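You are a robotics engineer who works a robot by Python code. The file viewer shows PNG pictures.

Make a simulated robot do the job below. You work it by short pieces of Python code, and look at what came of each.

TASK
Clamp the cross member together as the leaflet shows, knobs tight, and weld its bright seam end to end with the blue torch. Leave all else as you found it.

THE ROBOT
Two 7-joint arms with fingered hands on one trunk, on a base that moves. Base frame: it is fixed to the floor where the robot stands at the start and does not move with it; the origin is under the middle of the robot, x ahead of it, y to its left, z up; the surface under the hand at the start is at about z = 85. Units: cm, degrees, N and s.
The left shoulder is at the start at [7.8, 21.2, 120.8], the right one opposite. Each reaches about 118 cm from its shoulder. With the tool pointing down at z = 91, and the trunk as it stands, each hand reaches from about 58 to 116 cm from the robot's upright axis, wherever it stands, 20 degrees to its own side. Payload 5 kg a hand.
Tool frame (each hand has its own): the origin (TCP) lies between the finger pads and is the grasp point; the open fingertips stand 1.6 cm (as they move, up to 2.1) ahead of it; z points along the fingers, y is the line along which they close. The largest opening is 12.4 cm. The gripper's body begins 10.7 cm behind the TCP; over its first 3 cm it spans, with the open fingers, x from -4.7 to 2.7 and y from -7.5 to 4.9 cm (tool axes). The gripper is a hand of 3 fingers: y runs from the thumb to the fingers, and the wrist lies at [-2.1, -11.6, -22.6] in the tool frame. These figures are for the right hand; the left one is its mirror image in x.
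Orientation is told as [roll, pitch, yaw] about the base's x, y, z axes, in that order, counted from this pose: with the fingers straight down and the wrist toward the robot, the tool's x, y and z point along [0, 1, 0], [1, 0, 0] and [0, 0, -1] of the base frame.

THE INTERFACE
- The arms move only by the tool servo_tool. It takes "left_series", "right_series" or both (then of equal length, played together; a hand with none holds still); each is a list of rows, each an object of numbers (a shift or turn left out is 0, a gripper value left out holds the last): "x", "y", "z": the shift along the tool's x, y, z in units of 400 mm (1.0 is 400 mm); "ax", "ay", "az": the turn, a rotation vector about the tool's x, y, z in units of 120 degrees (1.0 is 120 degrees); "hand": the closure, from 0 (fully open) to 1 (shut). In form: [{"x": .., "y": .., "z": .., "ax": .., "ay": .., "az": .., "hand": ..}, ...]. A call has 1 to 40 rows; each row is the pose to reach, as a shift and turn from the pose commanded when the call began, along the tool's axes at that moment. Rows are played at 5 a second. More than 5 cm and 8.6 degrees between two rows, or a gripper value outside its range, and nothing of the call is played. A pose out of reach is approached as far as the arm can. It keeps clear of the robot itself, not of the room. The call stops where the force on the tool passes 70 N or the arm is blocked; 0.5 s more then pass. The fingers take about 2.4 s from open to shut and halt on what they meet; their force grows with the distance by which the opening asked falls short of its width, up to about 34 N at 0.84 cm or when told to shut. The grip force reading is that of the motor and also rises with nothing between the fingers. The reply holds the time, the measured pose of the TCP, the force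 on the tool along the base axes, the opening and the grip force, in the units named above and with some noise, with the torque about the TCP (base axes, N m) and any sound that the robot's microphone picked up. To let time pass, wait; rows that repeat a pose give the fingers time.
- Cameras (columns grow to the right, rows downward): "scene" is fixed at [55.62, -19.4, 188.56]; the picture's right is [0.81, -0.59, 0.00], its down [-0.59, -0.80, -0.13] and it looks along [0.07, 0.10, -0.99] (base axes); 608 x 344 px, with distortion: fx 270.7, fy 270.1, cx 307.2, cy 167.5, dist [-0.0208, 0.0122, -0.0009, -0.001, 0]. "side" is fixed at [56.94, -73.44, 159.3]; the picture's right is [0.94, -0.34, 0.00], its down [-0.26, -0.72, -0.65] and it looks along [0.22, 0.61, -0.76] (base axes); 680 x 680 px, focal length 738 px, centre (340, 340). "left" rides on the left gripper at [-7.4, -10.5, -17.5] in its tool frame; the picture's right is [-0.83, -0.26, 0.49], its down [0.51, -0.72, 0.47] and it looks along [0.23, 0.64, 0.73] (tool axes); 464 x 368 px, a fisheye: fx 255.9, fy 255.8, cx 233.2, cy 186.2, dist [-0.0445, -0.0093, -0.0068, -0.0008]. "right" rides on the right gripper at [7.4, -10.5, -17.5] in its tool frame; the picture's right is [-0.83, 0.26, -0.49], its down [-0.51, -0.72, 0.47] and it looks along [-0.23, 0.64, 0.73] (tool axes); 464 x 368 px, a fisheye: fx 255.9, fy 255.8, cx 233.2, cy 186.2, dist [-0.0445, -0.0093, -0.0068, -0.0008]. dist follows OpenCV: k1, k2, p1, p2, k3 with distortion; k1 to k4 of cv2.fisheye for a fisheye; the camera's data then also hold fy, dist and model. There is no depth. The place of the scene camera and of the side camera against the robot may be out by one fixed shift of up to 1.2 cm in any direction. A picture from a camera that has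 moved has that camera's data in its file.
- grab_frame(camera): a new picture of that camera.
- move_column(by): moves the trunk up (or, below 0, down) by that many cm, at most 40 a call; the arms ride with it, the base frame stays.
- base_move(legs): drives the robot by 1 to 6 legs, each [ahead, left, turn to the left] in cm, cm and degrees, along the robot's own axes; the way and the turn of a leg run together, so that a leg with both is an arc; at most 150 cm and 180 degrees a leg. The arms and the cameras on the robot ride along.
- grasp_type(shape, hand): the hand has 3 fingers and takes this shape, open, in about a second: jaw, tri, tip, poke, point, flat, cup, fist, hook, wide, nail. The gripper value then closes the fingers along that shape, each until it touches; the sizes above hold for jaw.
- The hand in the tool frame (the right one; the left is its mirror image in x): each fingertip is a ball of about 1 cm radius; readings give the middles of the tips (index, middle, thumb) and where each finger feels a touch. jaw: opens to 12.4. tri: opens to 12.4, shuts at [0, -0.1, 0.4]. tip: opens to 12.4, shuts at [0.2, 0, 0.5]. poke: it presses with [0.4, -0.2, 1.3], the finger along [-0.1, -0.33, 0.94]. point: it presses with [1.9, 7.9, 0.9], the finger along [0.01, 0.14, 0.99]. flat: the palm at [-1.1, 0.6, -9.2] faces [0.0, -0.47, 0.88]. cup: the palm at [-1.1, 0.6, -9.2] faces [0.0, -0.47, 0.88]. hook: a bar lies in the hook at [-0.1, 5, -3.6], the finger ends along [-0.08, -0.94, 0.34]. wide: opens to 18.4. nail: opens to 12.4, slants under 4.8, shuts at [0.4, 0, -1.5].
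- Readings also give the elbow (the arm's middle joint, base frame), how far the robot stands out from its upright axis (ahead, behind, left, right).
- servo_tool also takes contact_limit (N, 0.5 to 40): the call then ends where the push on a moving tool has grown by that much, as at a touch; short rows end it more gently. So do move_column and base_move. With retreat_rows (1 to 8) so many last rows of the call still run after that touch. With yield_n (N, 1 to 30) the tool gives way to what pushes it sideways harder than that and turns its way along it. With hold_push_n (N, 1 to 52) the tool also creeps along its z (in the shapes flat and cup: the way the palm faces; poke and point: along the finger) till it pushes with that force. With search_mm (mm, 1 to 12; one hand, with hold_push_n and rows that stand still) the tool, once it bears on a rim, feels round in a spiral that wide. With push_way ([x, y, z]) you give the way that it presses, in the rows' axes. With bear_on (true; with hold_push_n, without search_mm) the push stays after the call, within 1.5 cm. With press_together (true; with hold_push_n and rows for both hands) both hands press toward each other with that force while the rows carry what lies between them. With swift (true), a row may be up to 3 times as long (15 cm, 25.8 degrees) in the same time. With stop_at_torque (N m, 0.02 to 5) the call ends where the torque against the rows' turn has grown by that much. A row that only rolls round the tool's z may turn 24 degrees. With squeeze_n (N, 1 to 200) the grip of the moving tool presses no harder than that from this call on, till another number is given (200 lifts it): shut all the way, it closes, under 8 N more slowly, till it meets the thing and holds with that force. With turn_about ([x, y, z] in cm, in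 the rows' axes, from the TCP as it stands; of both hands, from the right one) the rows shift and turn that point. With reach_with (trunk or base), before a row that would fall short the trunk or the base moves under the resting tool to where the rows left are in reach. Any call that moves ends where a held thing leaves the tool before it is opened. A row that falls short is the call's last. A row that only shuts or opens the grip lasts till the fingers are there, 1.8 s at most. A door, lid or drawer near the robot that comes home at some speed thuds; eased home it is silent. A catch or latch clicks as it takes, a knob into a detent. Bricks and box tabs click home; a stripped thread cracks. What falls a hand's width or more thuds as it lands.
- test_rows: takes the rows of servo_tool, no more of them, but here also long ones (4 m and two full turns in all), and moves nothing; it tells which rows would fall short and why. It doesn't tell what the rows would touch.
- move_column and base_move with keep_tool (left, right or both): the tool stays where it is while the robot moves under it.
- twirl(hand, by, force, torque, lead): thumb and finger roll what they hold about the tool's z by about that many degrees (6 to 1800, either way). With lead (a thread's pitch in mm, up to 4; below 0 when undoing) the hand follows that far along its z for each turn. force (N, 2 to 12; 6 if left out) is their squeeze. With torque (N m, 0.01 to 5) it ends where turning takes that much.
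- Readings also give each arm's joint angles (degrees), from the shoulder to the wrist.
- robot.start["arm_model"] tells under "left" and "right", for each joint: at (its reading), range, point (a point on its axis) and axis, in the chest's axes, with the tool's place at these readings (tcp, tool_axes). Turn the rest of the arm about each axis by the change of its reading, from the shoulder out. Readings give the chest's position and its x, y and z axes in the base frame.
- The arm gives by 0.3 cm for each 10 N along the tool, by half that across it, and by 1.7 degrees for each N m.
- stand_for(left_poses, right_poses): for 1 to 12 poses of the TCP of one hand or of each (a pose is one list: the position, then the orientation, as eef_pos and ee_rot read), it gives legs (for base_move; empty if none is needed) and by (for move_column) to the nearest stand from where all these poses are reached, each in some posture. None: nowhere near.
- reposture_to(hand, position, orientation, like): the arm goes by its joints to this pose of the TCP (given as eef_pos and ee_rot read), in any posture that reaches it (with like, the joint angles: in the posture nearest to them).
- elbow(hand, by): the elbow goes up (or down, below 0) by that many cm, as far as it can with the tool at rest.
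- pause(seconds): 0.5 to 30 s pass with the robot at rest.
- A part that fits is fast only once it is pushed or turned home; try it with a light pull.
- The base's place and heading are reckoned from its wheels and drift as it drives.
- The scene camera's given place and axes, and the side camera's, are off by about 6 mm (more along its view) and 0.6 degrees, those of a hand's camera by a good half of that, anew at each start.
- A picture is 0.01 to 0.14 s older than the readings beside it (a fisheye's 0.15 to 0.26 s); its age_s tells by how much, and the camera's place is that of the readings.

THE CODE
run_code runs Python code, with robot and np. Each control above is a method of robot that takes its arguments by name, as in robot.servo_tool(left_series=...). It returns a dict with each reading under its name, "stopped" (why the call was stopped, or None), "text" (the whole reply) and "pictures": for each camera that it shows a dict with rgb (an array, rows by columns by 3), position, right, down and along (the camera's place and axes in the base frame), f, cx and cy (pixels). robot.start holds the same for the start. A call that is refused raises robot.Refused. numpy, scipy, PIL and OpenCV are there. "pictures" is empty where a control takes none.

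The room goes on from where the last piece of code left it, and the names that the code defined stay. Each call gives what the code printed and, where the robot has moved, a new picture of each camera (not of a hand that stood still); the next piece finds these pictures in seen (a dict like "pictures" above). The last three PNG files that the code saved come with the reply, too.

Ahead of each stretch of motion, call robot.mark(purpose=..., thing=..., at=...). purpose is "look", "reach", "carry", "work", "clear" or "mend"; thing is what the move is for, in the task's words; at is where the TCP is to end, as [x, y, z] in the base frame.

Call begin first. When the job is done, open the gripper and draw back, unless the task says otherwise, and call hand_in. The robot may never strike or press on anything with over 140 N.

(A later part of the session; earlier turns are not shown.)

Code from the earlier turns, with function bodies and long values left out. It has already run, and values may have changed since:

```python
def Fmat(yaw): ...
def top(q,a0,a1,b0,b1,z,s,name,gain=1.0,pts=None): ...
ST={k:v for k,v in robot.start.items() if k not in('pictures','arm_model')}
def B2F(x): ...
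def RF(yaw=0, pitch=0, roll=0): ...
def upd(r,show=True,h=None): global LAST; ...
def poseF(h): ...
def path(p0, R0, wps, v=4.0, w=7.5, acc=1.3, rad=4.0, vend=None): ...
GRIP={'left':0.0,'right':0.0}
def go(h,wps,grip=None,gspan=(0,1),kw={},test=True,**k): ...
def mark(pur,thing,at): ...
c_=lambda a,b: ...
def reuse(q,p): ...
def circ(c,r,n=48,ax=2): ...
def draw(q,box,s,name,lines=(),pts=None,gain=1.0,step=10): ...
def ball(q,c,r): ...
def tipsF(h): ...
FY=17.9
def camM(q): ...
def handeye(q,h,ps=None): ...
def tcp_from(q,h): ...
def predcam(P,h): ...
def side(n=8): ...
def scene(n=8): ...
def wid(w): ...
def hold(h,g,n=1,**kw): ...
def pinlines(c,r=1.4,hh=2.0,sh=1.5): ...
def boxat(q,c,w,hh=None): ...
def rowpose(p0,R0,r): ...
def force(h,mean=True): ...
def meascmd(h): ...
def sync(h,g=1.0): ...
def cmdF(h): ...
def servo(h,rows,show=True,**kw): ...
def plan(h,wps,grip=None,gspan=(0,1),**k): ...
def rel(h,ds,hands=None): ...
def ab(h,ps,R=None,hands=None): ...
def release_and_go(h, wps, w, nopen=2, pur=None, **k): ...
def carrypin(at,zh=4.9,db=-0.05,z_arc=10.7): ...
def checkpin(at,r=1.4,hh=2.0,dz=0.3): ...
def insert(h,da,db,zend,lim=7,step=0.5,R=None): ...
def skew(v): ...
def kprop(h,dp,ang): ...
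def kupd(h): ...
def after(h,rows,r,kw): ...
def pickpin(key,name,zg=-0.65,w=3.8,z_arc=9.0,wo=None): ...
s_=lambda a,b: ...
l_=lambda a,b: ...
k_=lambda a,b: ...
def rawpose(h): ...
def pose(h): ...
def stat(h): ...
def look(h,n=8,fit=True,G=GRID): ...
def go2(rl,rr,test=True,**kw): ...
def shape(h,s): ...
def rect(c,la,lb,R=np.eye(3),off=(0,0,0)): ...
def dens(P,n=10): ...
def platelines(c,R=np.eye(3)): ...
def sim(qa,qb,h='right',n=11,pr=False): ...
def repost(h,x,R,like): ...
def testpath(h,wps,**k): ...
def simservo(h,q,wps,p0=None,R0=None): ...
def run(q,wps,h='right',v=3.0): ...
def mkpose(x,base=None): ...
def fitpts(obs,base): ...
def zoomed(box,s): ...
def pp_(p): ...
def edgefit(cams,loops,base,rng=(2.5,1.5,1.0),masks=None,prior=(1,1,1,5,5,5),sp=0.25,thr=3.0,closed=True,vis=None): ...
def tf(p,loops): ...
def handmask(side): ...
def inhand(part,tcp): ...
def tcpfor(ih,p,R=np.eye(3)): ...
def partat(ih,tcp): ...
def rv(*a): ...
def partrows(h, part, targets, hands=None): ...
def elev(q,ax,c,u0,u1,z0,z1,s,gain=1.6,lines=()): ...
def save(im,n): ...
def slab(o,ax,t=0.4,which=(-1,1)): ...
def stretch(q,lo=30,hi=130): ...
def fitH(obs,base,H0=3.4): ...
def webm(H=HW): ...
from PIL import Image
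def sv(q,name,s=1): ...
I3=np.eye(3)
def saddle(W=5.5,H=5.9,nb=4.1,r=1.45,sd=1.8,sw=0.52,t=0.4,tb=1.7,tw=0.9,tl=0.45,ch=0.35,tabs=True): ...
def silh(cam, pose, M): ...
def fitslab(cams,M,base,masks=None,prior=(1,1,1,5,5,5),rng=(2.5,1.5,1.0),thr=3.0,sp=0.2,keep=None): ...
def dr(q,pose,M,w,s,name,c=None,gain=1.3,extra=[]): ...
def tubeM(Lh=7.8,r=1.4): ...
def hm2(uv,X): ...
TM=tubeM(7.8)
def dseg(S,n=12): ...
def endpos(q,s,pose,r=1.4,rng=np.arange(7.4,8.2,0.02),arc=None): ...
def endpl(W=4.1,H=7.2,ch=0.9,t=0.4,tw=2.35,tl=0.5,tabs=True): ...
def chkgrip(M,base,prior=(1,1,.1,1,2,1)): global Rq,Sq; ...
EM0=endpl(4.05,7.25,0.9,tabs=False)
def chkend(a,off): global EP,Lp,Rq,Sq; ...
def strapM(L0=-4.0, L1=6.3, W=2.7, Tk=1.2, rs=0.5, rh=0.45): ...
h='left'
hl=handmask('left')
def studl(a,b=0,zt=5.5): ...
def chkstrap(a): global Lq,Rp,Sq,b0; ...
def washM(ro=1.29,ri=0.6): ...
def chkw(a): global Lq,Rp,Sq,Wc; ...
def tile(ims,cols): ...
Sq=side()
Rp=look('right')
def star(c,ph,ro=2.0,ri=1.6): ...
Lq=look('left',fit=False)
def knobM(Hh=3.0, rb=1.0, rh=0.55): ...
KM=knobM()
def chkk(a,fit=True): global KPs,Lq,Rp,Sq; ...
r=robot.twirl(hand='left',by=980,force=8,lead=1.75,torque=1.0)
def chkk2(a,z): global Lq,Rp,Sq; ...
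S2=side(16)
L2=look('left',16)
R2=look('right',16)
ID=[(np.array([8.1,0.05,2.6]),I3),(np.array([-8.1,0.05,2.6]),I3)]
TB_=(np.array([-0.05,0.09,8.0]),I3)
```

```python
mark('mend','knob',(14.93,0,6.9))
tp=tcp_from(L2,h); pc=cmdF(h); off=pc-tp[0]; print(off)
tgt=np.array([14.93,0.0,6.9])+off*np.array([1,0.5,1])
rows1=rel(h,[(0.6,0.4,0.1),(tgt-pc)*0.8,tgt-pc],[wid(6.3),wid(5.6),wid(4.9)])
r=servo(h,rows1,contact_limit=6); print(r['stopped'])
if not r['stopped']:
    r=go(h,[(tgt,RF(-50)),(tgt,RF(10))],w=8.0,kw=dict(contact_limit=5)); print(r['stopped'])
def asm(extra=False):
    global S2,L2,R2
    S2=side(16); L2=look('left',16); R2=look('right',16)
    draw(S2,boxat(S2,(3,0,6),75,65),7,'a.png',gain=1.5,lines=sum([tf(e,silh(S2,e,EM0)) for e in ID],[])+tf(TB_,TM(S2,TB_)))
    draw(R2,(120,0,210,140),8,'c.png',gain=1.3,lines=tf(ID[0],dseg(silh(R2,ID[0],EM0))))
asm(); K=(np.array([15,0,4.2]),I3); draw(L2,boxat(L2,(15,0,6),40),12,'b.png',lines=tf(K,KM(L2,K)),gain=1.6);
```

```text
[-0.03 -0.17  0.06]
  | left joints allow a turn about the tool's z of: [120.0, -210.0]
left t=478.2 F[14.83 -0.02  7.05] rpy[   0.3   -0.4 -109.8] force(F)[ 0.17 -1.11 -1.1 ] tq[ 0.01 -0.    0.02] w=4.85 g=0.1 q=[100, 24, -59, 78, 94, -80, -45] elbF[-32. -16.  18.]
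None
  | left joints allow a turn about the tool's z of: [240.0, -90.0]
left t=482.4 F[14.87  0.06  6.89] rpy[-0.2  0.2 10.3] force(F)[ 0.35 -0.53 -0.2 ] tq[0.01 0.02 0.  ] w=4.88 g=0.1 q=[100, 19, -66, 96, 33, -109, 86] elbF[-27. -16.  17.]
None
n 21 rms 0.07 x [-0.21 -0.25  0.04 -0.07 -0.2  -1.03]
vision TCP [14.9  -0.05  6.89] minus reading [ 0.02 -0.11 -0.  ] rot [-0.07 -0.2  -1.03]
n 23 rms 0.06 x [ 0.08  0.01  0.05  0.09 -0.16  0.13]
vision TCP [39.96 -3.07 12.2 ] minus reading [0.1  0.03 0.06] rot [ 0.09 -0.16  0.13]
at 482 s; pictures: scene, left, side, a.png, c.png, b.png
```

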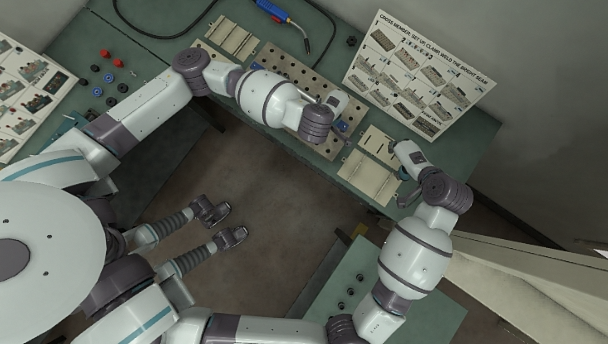

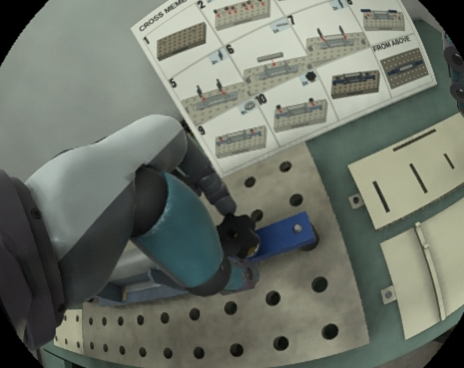

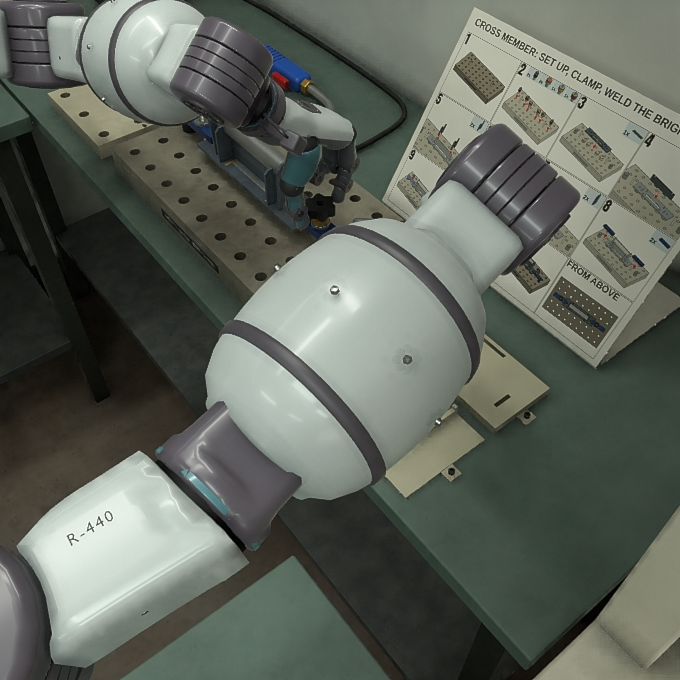

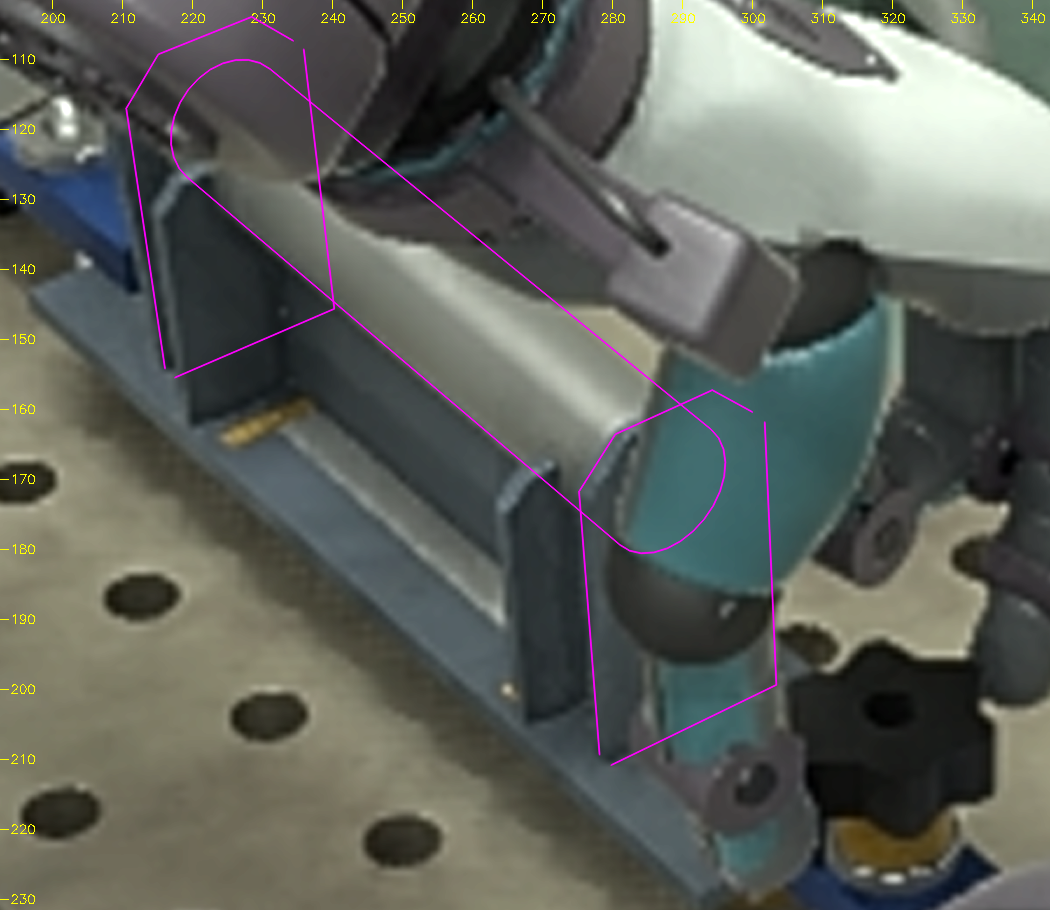

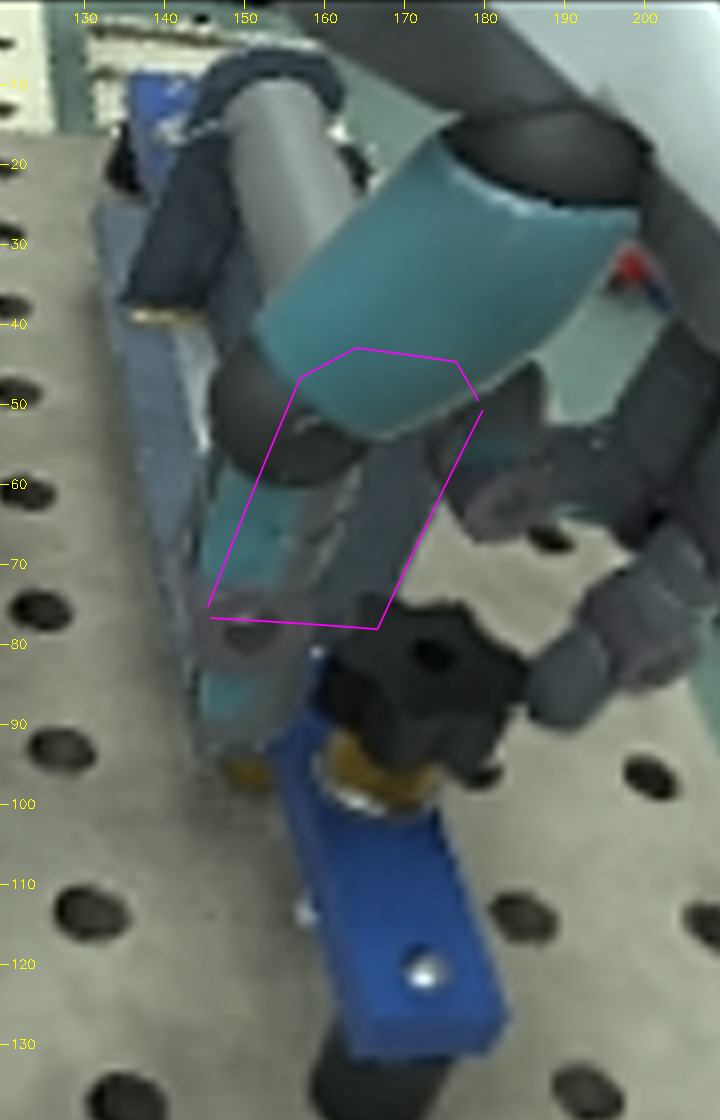

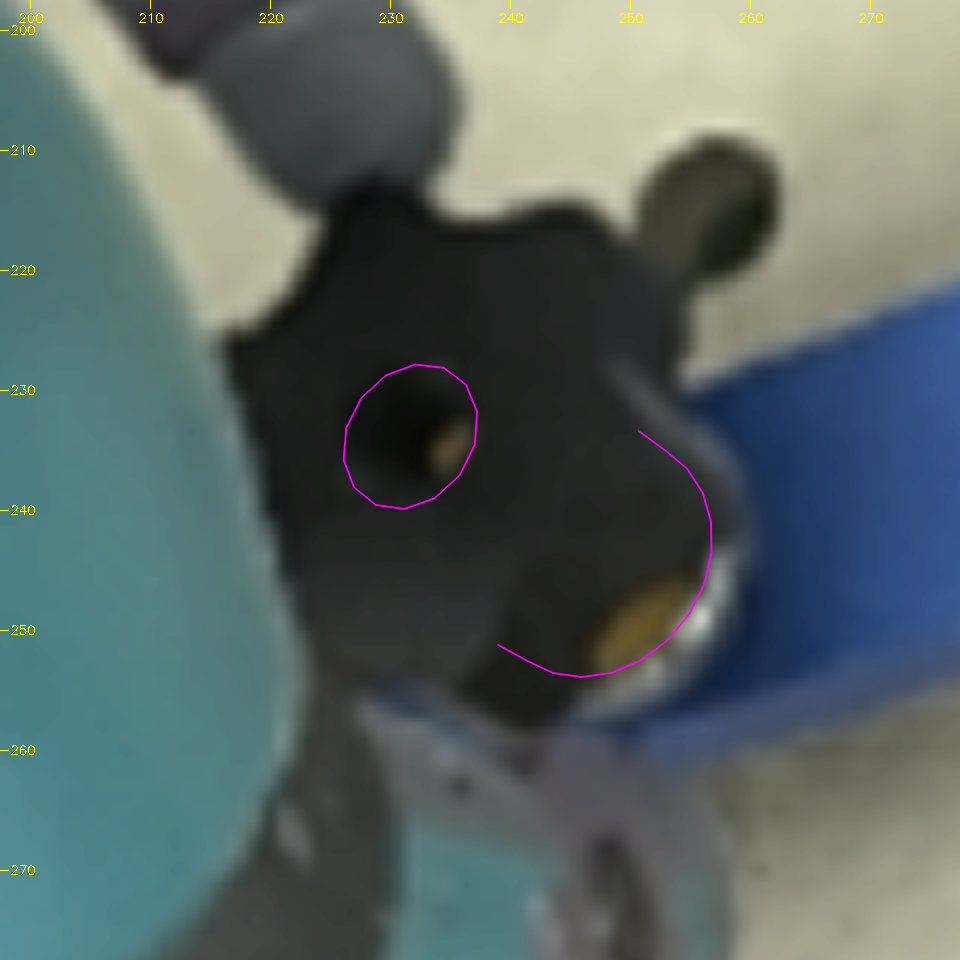

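```python
r=robot.elbow(hand='left',by=17); upd(r,h=h); sync(h,0.5)
mark('work','knob',(14.93,0,6.85))
Lq=look('left'); tp=tcp_from(Lq,h); d=np.array([14.92,0.0,6.85])-tp[0]; print(d); assert np.abs(d).max()<0.5
r=servo(h,rel(h,[d]*4,[wid(4.2),wid(3.3),1.0,1.0]),squeeze_n=34)
print(ST['left_fingertips'],ST['left_touch'])
def tqF(): return Fmat(FY).T@np.array(ST['left_ft_torque'])
print(tqF())
```

```text
left t=484.2 F[14.85  0.08  6.87] rpy[-0.1  0.2 10.2] force(F)[0.12 1.01 0.1 ] tq[-0.05 -0.02  0.01] w=4.88 g=0.1 q=[123, 22, -97, 96, 57, -92, 102] elbF[-29. -14.  34.]
n 21 rms 0.08 x [ 0.03 -0.08 -0.04  0.09  0.04 -0.07]
vision TCP [14.88  0.03  6.85] minus reading [ 0.03 -0.05 -0.02] rot [ 0.09  0.04 -0.07]
[ 0.04 -0.03 -0.  ]
  | left_mean force: [-0.77, 0.83, 0.08] | left_touch: [[-0.2, 2.0, 0.46], -, [0.06, -2.07, 0.25]] | right_mean force: [-0.11, -0.12, -0.05] | left joints allow a turn about the tool's z of: [240.0, -90.0]
left t=485.9 F[14.74  0.01  6.89] rpy[-0.1  0.1 10.4] force(F)[-1.03 -0.48  0.08] tq[-0.03 -0.    0.16] w=3.4 g=34.2 q=[123, 22, -96, 96, 57, -93, 103] elbF[-29. -14.  33.]
[[-0.09, 2.57, 0.41], [1.21, -0.33, -7.03], [-0.09, -2.73, 0.25]] [[-0.2, 2.0, 0.46], None, [0.06, -2.07, 0.25]]
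[-0.03 -0.    0.16]
at 486 s; pictures: scene, left, side
```

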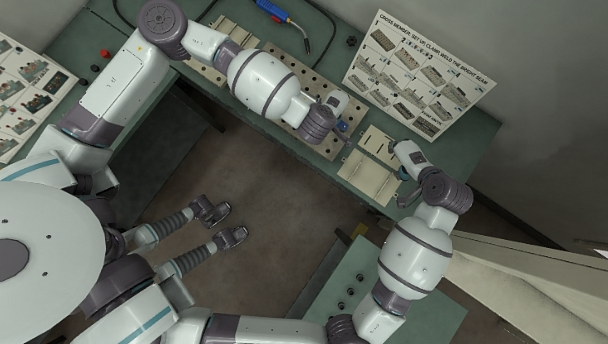

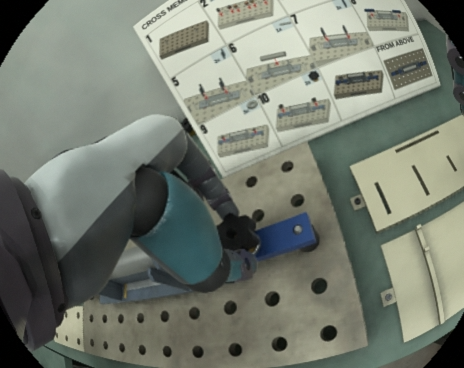

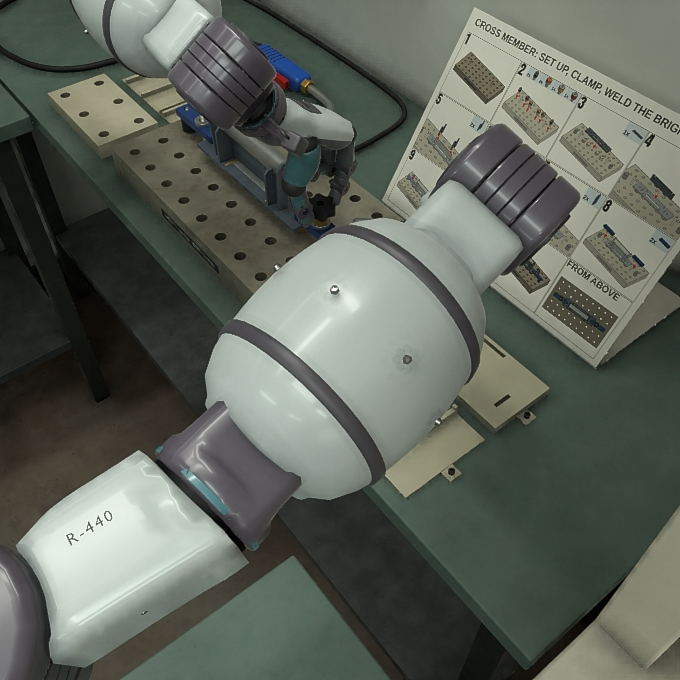

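```python
def phase(q,a,z=7.2,name=None):
    # lobes' phase (deg mod 60) from the far half of the knob's top outline
    c=np.array([a,0,z]); cam=np.array(q['position'])-c; th0=np.degrees(np.arctan2(cam[1],cam[0]))
    return top(stretch(q,15,90),a-3,a+3,-3,3,z,70,name,pts=[c])
Lk0=look('left'); Sk0=side()
rows=[{'az':k*3/120} for k in range(1,11)]
r=servo(h,rows,stop_at_torque=0.8); print(r['stopped'],tqF(),ST['left_fingertips'],ST['left_touch'])
Lk1=look('left'); Sk1=side()
Image.fromarray(tile([phase(Lk0,15),phase(Lk1,15),phase(Sk0,15),phase(Sk1,15)],2)).save('a.png')
```

```text
n 21 rms 0.08 x [ 0.15 -0.01  0.01 -0.1  -0.02 -0.08]
vision TCP [14.91 -0.02  6.88] minus reading [ 0.16 -0.03 -0.01] rot [-0.1  -0.02 -0.08]
  | left_touch: [[-0.22, 2.14, 0.52], -, [-0.28, -1.98, 0.24]] | left joints allow a turn about the tool's z of: [210.0, -120.0]
left t=488.4 F[14.79  0.06  6.99] rpy[ -0.2   0.3 -19.1] force(F)[-2.32  1.59  2.1 ] tq[0.02 0.   0.51] w=3.34 g=34.2 q=[123, 29, -97, 100, 57, -74, 77] elbF[-35. -15.  34.]
None [0.02 0.   0.51] [[-0.09, 2.7, 0.54], [1.13, -0.29, -7.04], [-0.5, -2.68, 0.21]] [[-0.22, 2.14, 0.52], None, [-0.28, -1.98, 0.24]]
n 13 rms 0.08 x [ 0.18 -0.04 -0.16  0.18  0.4   0.36]
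vision TCP [14.76  0.06  6.89] minus reading [-0.03 -0.   -0.1 ] rot [0.18 0.4  0.36]
at 488 s; pictures: scene, left, side, a.png
```

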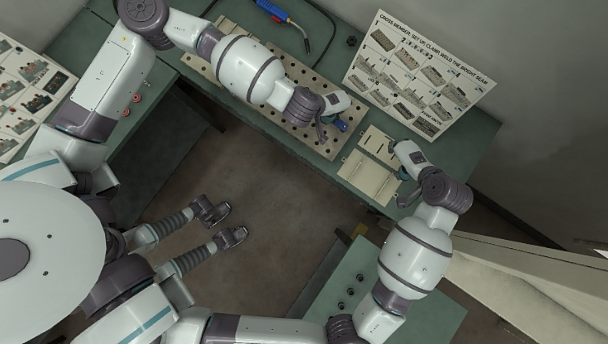

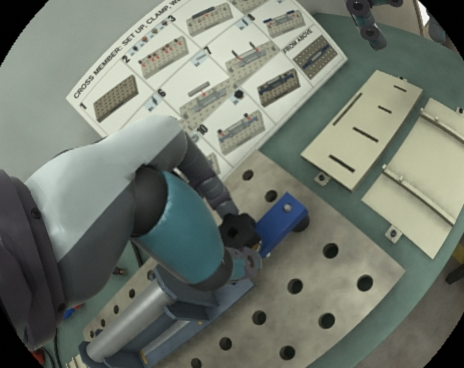

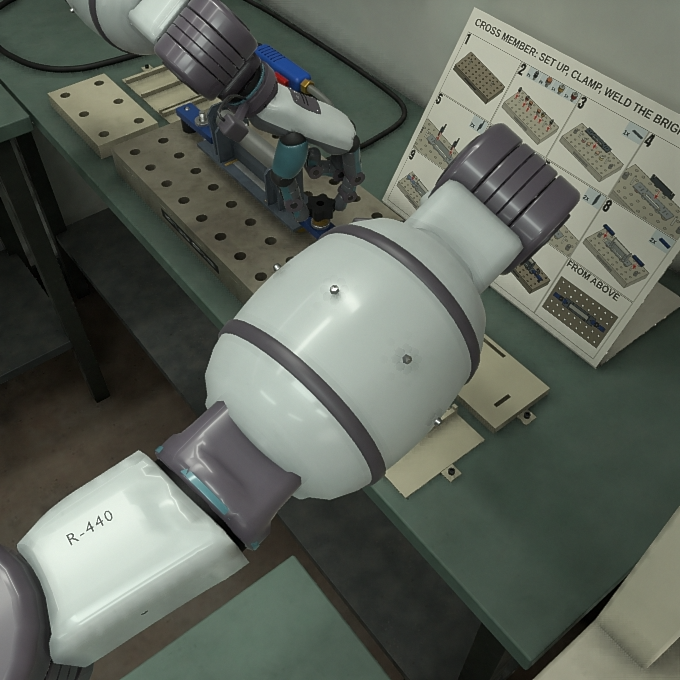

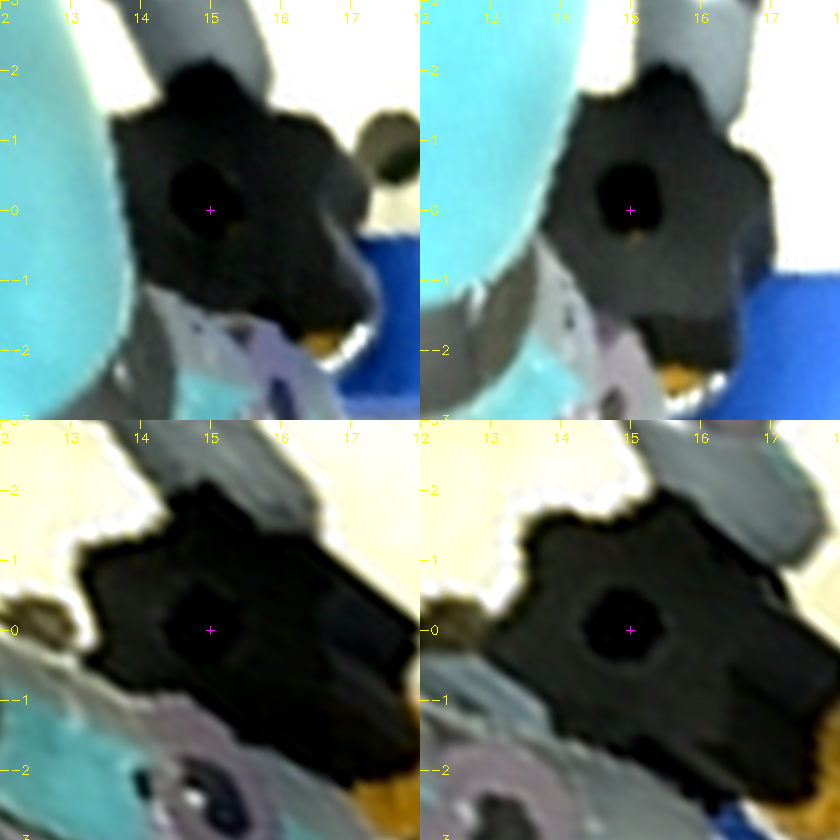

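```python
rows=[{'az':k*2.5/120} for k in range(1,9)]
r=servo(h,rows,stop_at_torque=0.5); print(r['stopped'],tqF(),ST['left_fingertips'],ST['left_touch'])
Lk2=look('left'); Sk2=side()
Image.fromarray(tile([phase(Lk1,15,7.3),phase(Lk2,15,7.3),phase(Sk1,15,7.3),phase(Sk2,15,7.3)],2)).save('a.png')
```

```text
| left_touch: [[-0.06, 2.01, 0.39], -, [-0.23, -1.8, 0.35]] | left joints allow a turn about the tool's z of: [190.0, -140.0]
left t=490.3 F[15.04 -0.27  6.83] rpy[ -0.1  -0.2 -39. ] force(F)[ 5.85 -3.36  0.4 ] tq[-0.01  0.    0.55] w=3.34 g=34.2 q=[122, 32, -96, 100, 62, -61, 55] elbF[-38. -15.  33.]
None [-0.01  0.    0.55] [[-0.07, 2.58, 0.5], [1.13, -0.29, -7.04], [-0.48, -2.61, 0.29]] [[-0.06, 2.01, 0.39], None, [-0.23, -1.8, 0.35]]
n 10 rms 0.11 x [ 0.48  0.07  0.07 -0.12  0.01  1.76]
vision TCP [15.12 -0.21  6.87] minus reading [0.08 0.06 0.04] rot [-0.12  0.01  1.76]
at 490 s; pictures: scene, left, side, a.png
```

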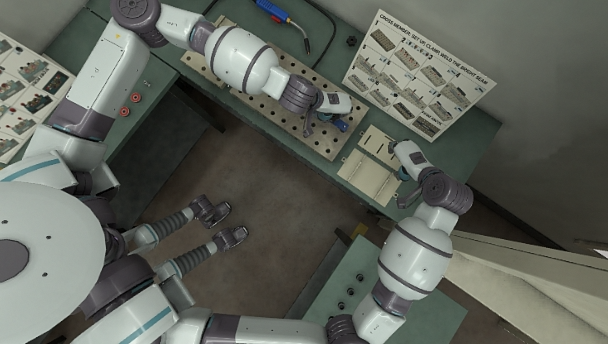

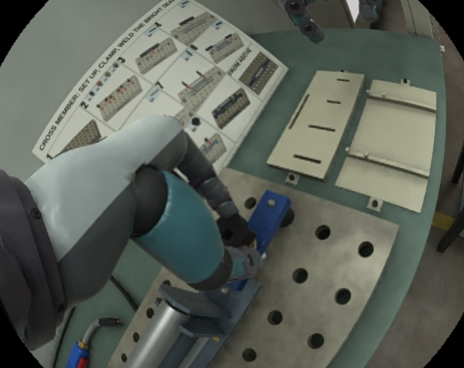

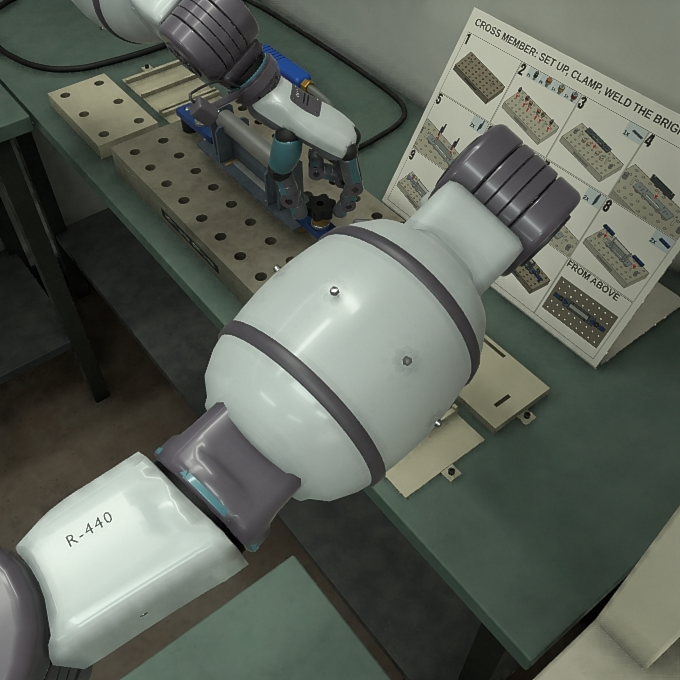

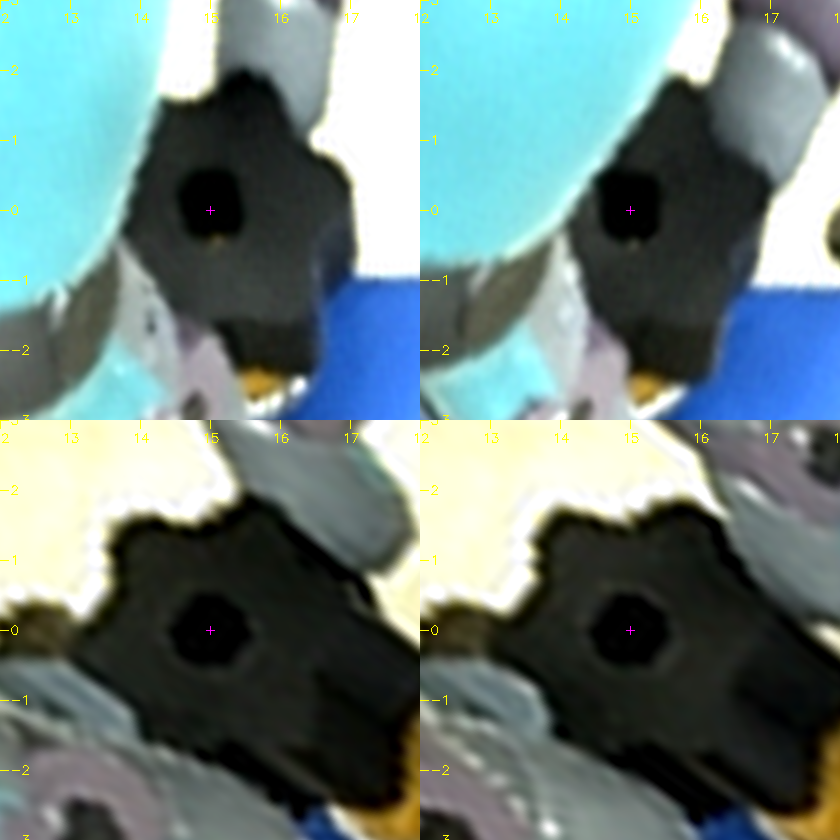

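```python
mark('clear','knob',(15,0,13))
hold(h,wid(4.9),2); sync(h,0.7)
p=cmdF(h); mark('mend','end plate',(-9.5,0,9.0))
wps=[((p[0],p[1],13.5),RF(-35)),((-11,0,13.5),RF(0)),((-10.7,0.05,9.1),RF(0))]
r=go(h,wps,rad=2.5,acc=1.0,grip=wid(1.0),gspan=(0.3,0.85)); print(ST['left_fingertips'])
S2=side(16); L2=look('left',16); R2=look('right',16)
def fitasm(cams_t,cams_l,cams_r):
    out={}
    out['tube']=fitslab(cams_t,TM,TB_,prior=(1,.05,.05,.01,.3,.3),keep=None)
    return out
EL=fitslab([L2,S2],EM0,(np.array([-8.1,0.05,2.6]),rv(0,-3,0)),prior=(.05,.05,.05,.5,5,1),masks=[lambda uv,X:(X[:,2]>2)&hl(uv,X),lambda uv,X:(X[:,2]>5.5)],rng=(3,2,1))
draw(S2,boxat(S2,(0,0,6),75,65),7,'a.png',gain=1.5,lines=sum([tf(e,silh(S2,e,EM0)) for e in ID],[])+tf(TB_,TM(S2,TB_)))
draw(L2,boxat(L2,(-3,0,7),90,70),6,'b.png',gain=1.3,lines=sum([tf(e,dseg(silh(L2,e,EM0))) for e in ID],[])+tf(TB_,dseg(TM(L2,TB_))))
draw(L2,boxat(L2,(-8,0,7),40),12,'c.png',gain=1.5,lines=tf(EL,dseg(silh(L2,EL,EM0))));
```

```text
| left_mean force: [-0.56, -0.75, -0.15] | right_mean force: [0.07, -0.04, 0.15] | left joints allow a turn about the tool's z of: [190.0, -140.0]
left t=493.1 F[15.31 -0.35  6.98] rpy[ -0.2  -0.4 -37.7] force(F)[ 0.54 -0.76 -0.15] tq[-0.04 -0.03  0.03] w=5.21 g=0.1 q=[122, 32, -96, 100, 61, -62, 57] elbF[-37. -15.  33.]
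cmd-meas gap [ 0.46 -0.34  0.09]
  | left joints allow a turn about the tool's z of: [230.0, -100.0]
left t=496.2 F[-11.     1.09   9.13] rpy[ 0.1  0.3 -1.9] force(F)[0.63 0.01 0.2 ] tq[-0.    0.02  0.01] w=1.03 g=0.0 q=[127, 56, -97, 117, 57, -80, 81] elbF[-56. -22.  34.]
cmd-meas gap [-0.3   1.04  0.03]
[[-0.28, 1.43, 0.47], [1.3, -0.45, -5.77], [0.01, -1.43, 0.32]]
n 19 rms 0.08 x [-0.13  0.07  0.   -0.03 -0.04  0.  ]
vision TCP [-11.11   1.15   9.12] minus reading [-0.11  0.06 -0.01] rot [-0.03 -0.04  0.  ]
n 27 rms 0.07 x [ 0.1  -0.04  0.11  0.12 -0.19  0.12]
vision TCP [39.99 -3.1  12.27] minus reading [ 0.14 -0.01  0.13] rot [ 0.12 -0.19  0.12]
edges [40, 25] med 0.14 -> [-7.73 -0.23  3.17] rot [-0.24 -8.62  2.48]
at 496 s; pictures: scene, left, side, a.png, b.png, c.png
```

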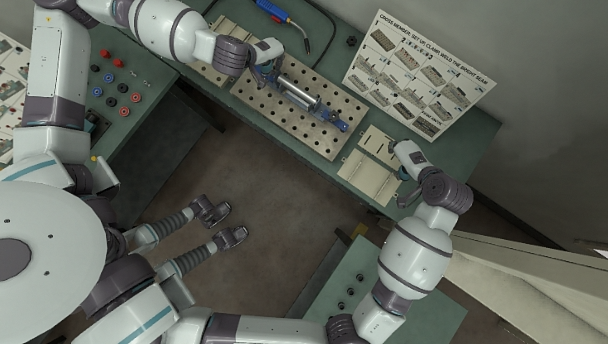

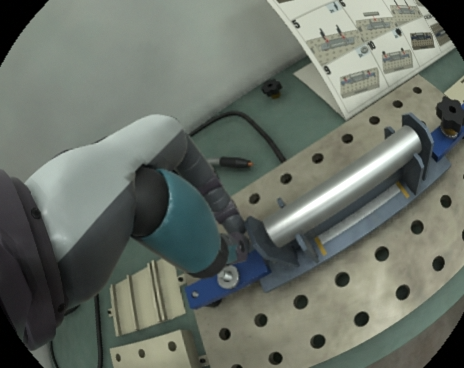

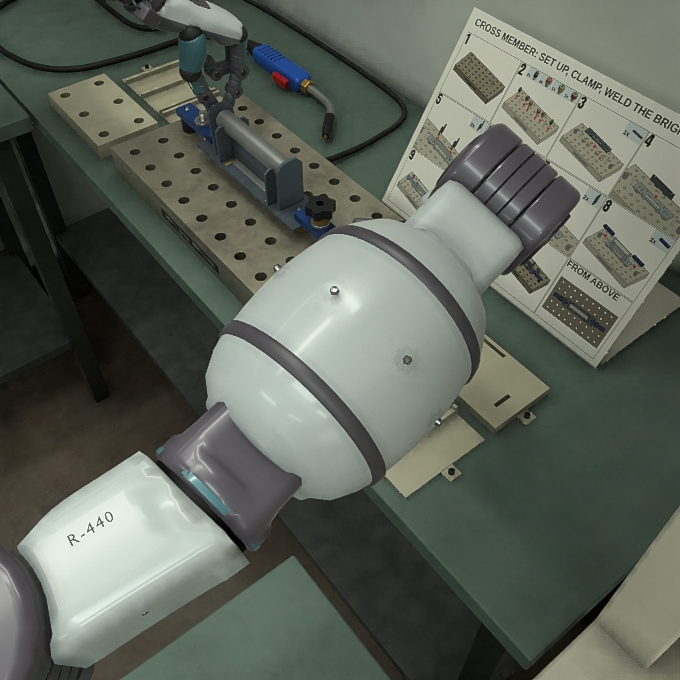

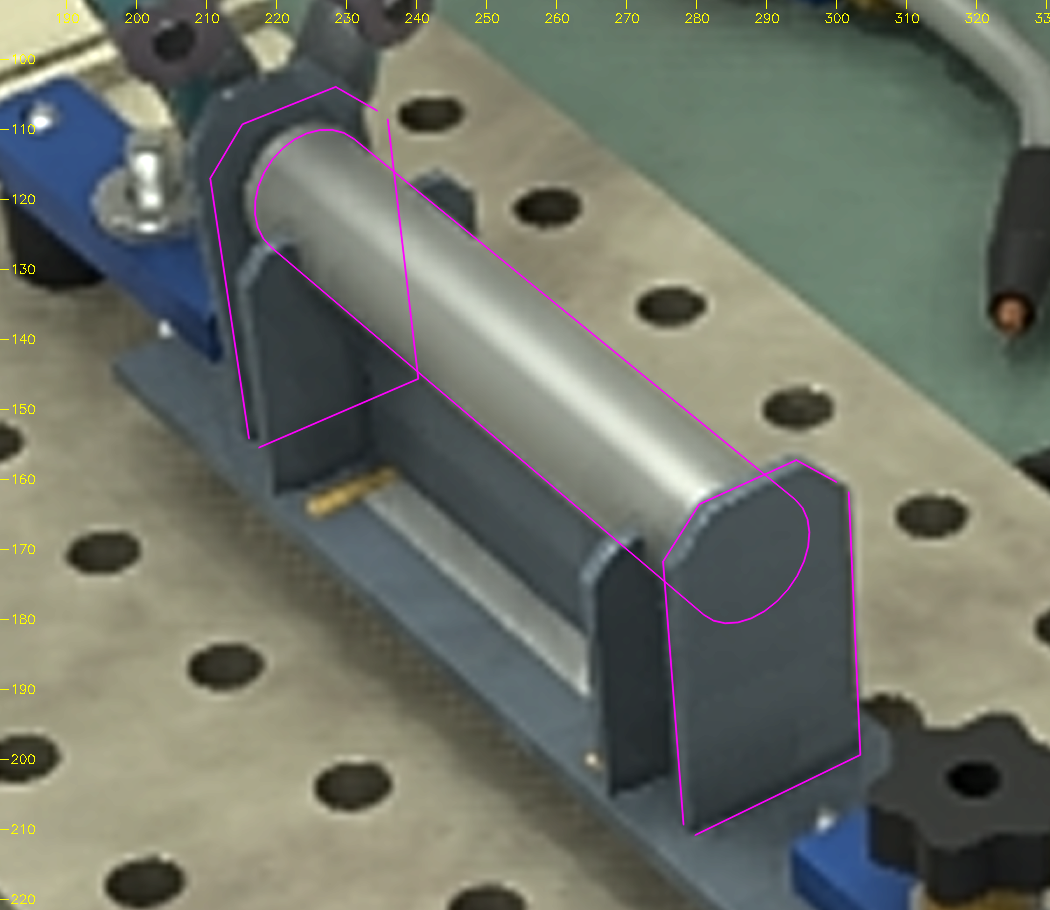

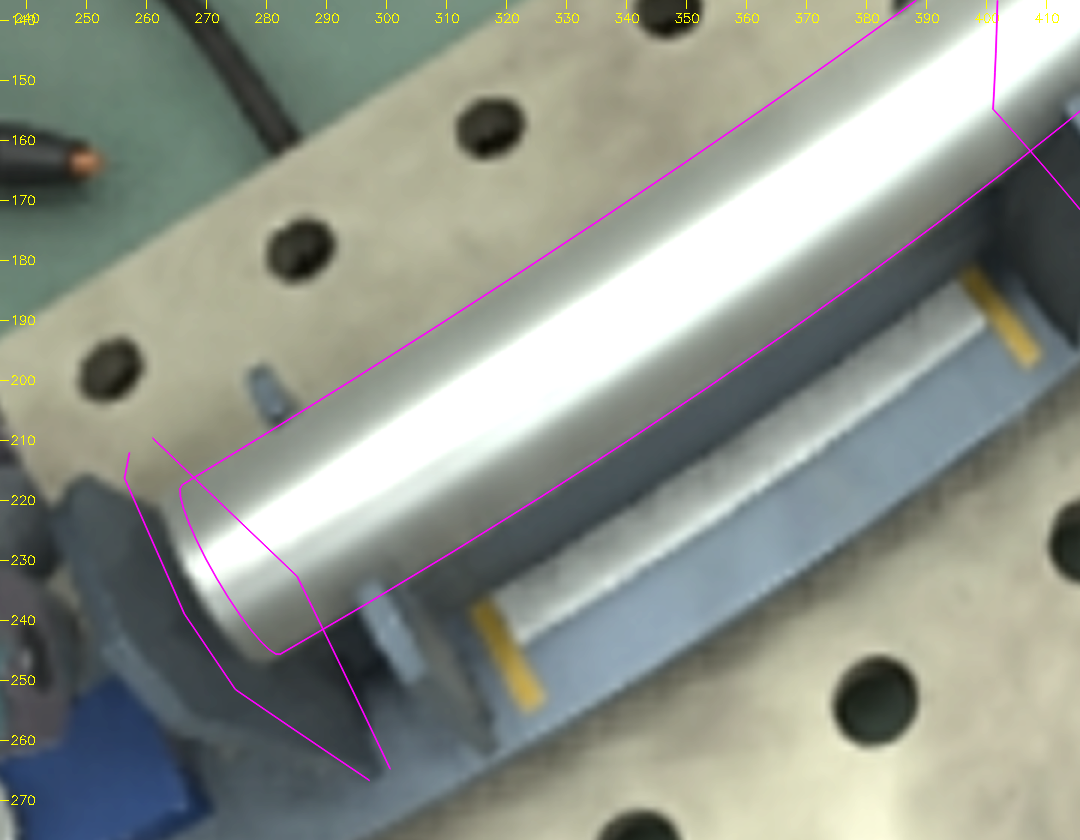

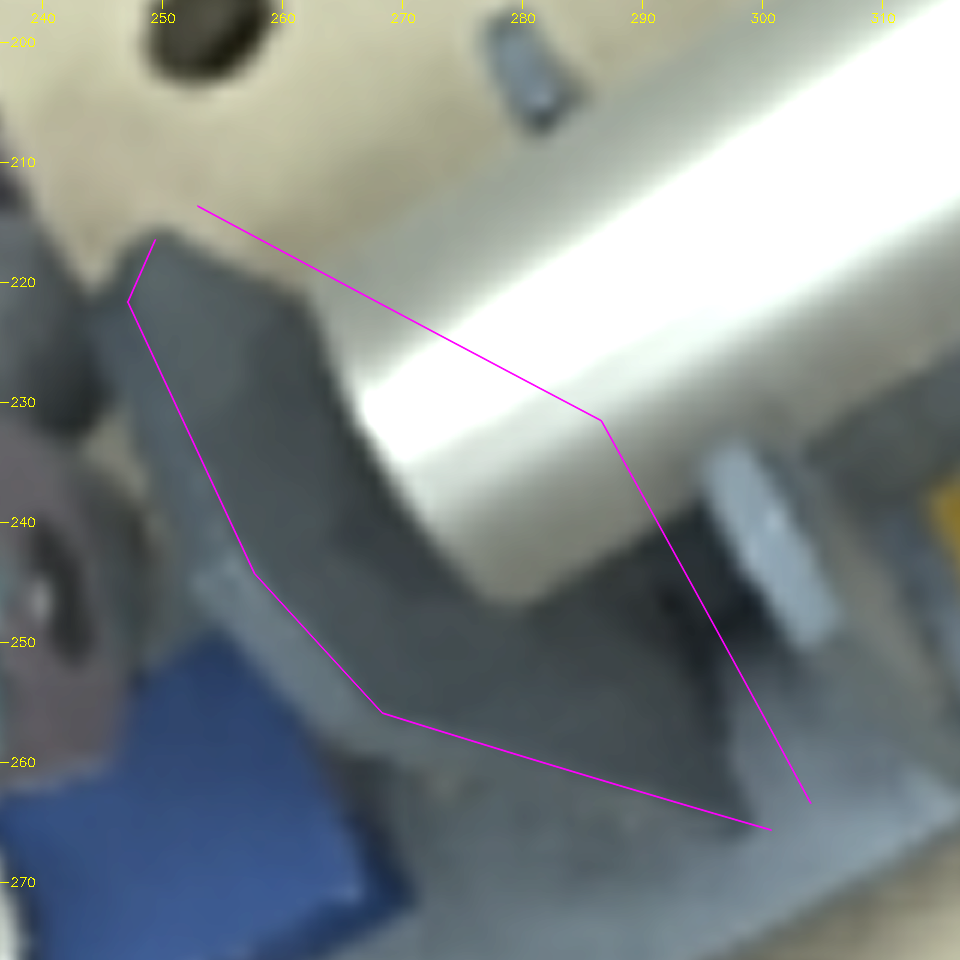

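```python
import inspect
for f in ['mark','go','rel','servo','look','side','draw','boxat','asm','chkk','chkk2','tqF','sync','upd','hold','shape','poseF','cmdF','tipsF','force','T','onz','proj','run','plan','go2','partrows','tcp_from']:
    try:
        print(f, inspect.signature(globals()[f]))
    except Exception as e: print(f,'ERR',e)
print(poseF('left')); print(cmdF('left')); print(GRIP)
print([k for k in ST.keys()])
```

```text
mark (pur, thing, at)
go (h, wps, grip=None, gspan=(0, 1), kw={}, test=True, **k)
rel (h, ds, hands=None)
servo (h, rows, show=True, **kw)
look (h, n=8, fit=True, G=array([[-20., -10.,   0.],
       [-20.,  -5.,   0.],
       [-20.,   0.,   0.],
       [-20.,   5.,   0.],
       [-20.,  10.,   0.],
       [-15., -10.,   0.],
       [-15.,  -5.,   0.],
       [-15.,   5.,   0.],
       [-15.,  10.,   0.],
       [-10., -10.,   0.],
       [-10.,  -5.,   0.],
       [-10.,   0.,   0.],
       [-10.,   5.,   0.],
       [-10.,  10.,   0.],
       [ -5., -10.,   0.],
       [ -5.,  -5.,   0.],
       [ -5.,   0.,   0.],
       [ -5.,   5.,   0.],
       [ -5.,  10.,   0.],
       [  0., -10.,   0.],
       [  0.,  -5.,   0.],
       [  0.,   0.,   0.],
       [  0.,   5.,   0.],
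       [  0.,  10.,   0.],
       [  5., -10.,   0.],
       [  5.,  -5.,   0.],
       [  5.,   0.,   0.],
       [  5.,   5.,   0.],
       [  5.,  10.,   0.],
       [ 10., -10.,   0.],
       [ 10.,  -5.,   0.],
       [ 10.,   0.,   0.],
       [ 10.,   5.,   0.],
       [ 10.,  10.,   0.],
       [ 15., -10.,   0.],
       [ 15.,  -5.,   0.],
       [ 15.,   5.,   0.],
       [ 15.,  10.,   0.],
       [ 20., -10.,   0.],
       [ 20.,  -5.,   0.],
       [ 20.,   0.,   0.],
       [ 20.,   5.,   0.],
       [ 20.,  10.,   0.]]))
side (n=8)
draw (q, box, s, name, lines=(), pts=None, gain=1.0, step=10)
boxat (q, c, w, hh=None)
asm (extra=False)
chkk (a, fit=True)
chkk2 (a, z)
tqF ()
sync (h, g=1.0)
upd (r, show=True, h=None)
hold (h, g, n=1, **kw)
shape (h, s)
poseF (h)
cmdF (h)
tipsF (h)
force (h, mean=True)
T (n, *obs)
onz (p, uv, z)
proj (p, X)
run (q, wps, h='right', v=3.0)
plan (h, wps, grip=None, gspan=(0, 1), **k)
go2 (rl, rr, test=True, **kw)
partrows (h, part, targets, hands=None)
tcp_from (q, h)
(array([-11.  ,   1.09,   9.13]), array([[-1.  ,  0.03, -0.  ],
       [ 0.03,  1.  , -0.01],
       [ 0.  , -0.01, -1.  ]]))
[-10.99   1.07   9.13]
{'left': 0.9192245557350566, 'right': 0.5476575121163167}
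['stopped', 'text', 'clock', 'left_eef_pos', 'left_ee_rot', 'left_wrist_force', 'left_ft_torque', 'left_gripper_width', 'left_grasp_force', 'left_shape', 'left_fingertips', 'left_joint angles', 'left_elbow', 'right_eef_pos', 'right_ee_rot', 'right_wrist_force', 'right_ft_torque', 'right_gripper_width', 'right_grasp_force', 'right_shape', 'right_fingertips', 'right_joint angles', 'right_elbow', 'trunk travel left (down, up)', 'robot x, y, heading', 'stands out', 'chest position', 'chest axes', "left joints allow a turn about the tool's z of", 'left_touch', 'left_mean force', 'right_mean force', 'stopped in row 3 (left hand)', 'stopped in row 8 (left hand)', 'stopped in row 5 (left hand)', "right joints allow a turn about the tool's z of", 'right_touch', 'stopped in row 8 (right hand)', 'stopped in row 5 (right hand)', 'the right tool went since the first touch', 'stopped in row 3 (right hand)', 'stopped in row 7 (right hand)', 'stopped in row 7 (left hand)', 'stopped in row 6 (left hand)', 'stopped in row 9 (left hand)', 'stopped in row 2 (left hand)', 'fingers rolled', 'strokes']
at 496 s; pictures: none, as the robot has not moved
```

```python
qs=side(6)
ql=look('left',6,False)
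qr=look('right',6,False)
print(type(qs), qs.keys() if hasattr(qs,'keys') else None)
print(type(ql))
from PIL import Image
Image.fromarray(np.clip(qs['rgb'],0,255).astype(np.uint8)).save('s.png')
Image.fromarray(np.clip(ql['rgb'],0,255).astype(np.uint8)).resize((928,736),Image.LANCZOS).save('l.png')
Image.fromarray(np.clip(qr['rgb'],0,255).astype(np.uint8)).resize((928,736),Image.LANCZOS).save('r.png')
```

```text
<class 'dict'> dict_keys(['position', 'right', 'down', 'along', 'f', 'cx', 'cy', 'age_s', 'rgb', 'cam', 'obs'])
<class 'dict'>
at 496 s; pictures: s.png, l.png, r.png
```

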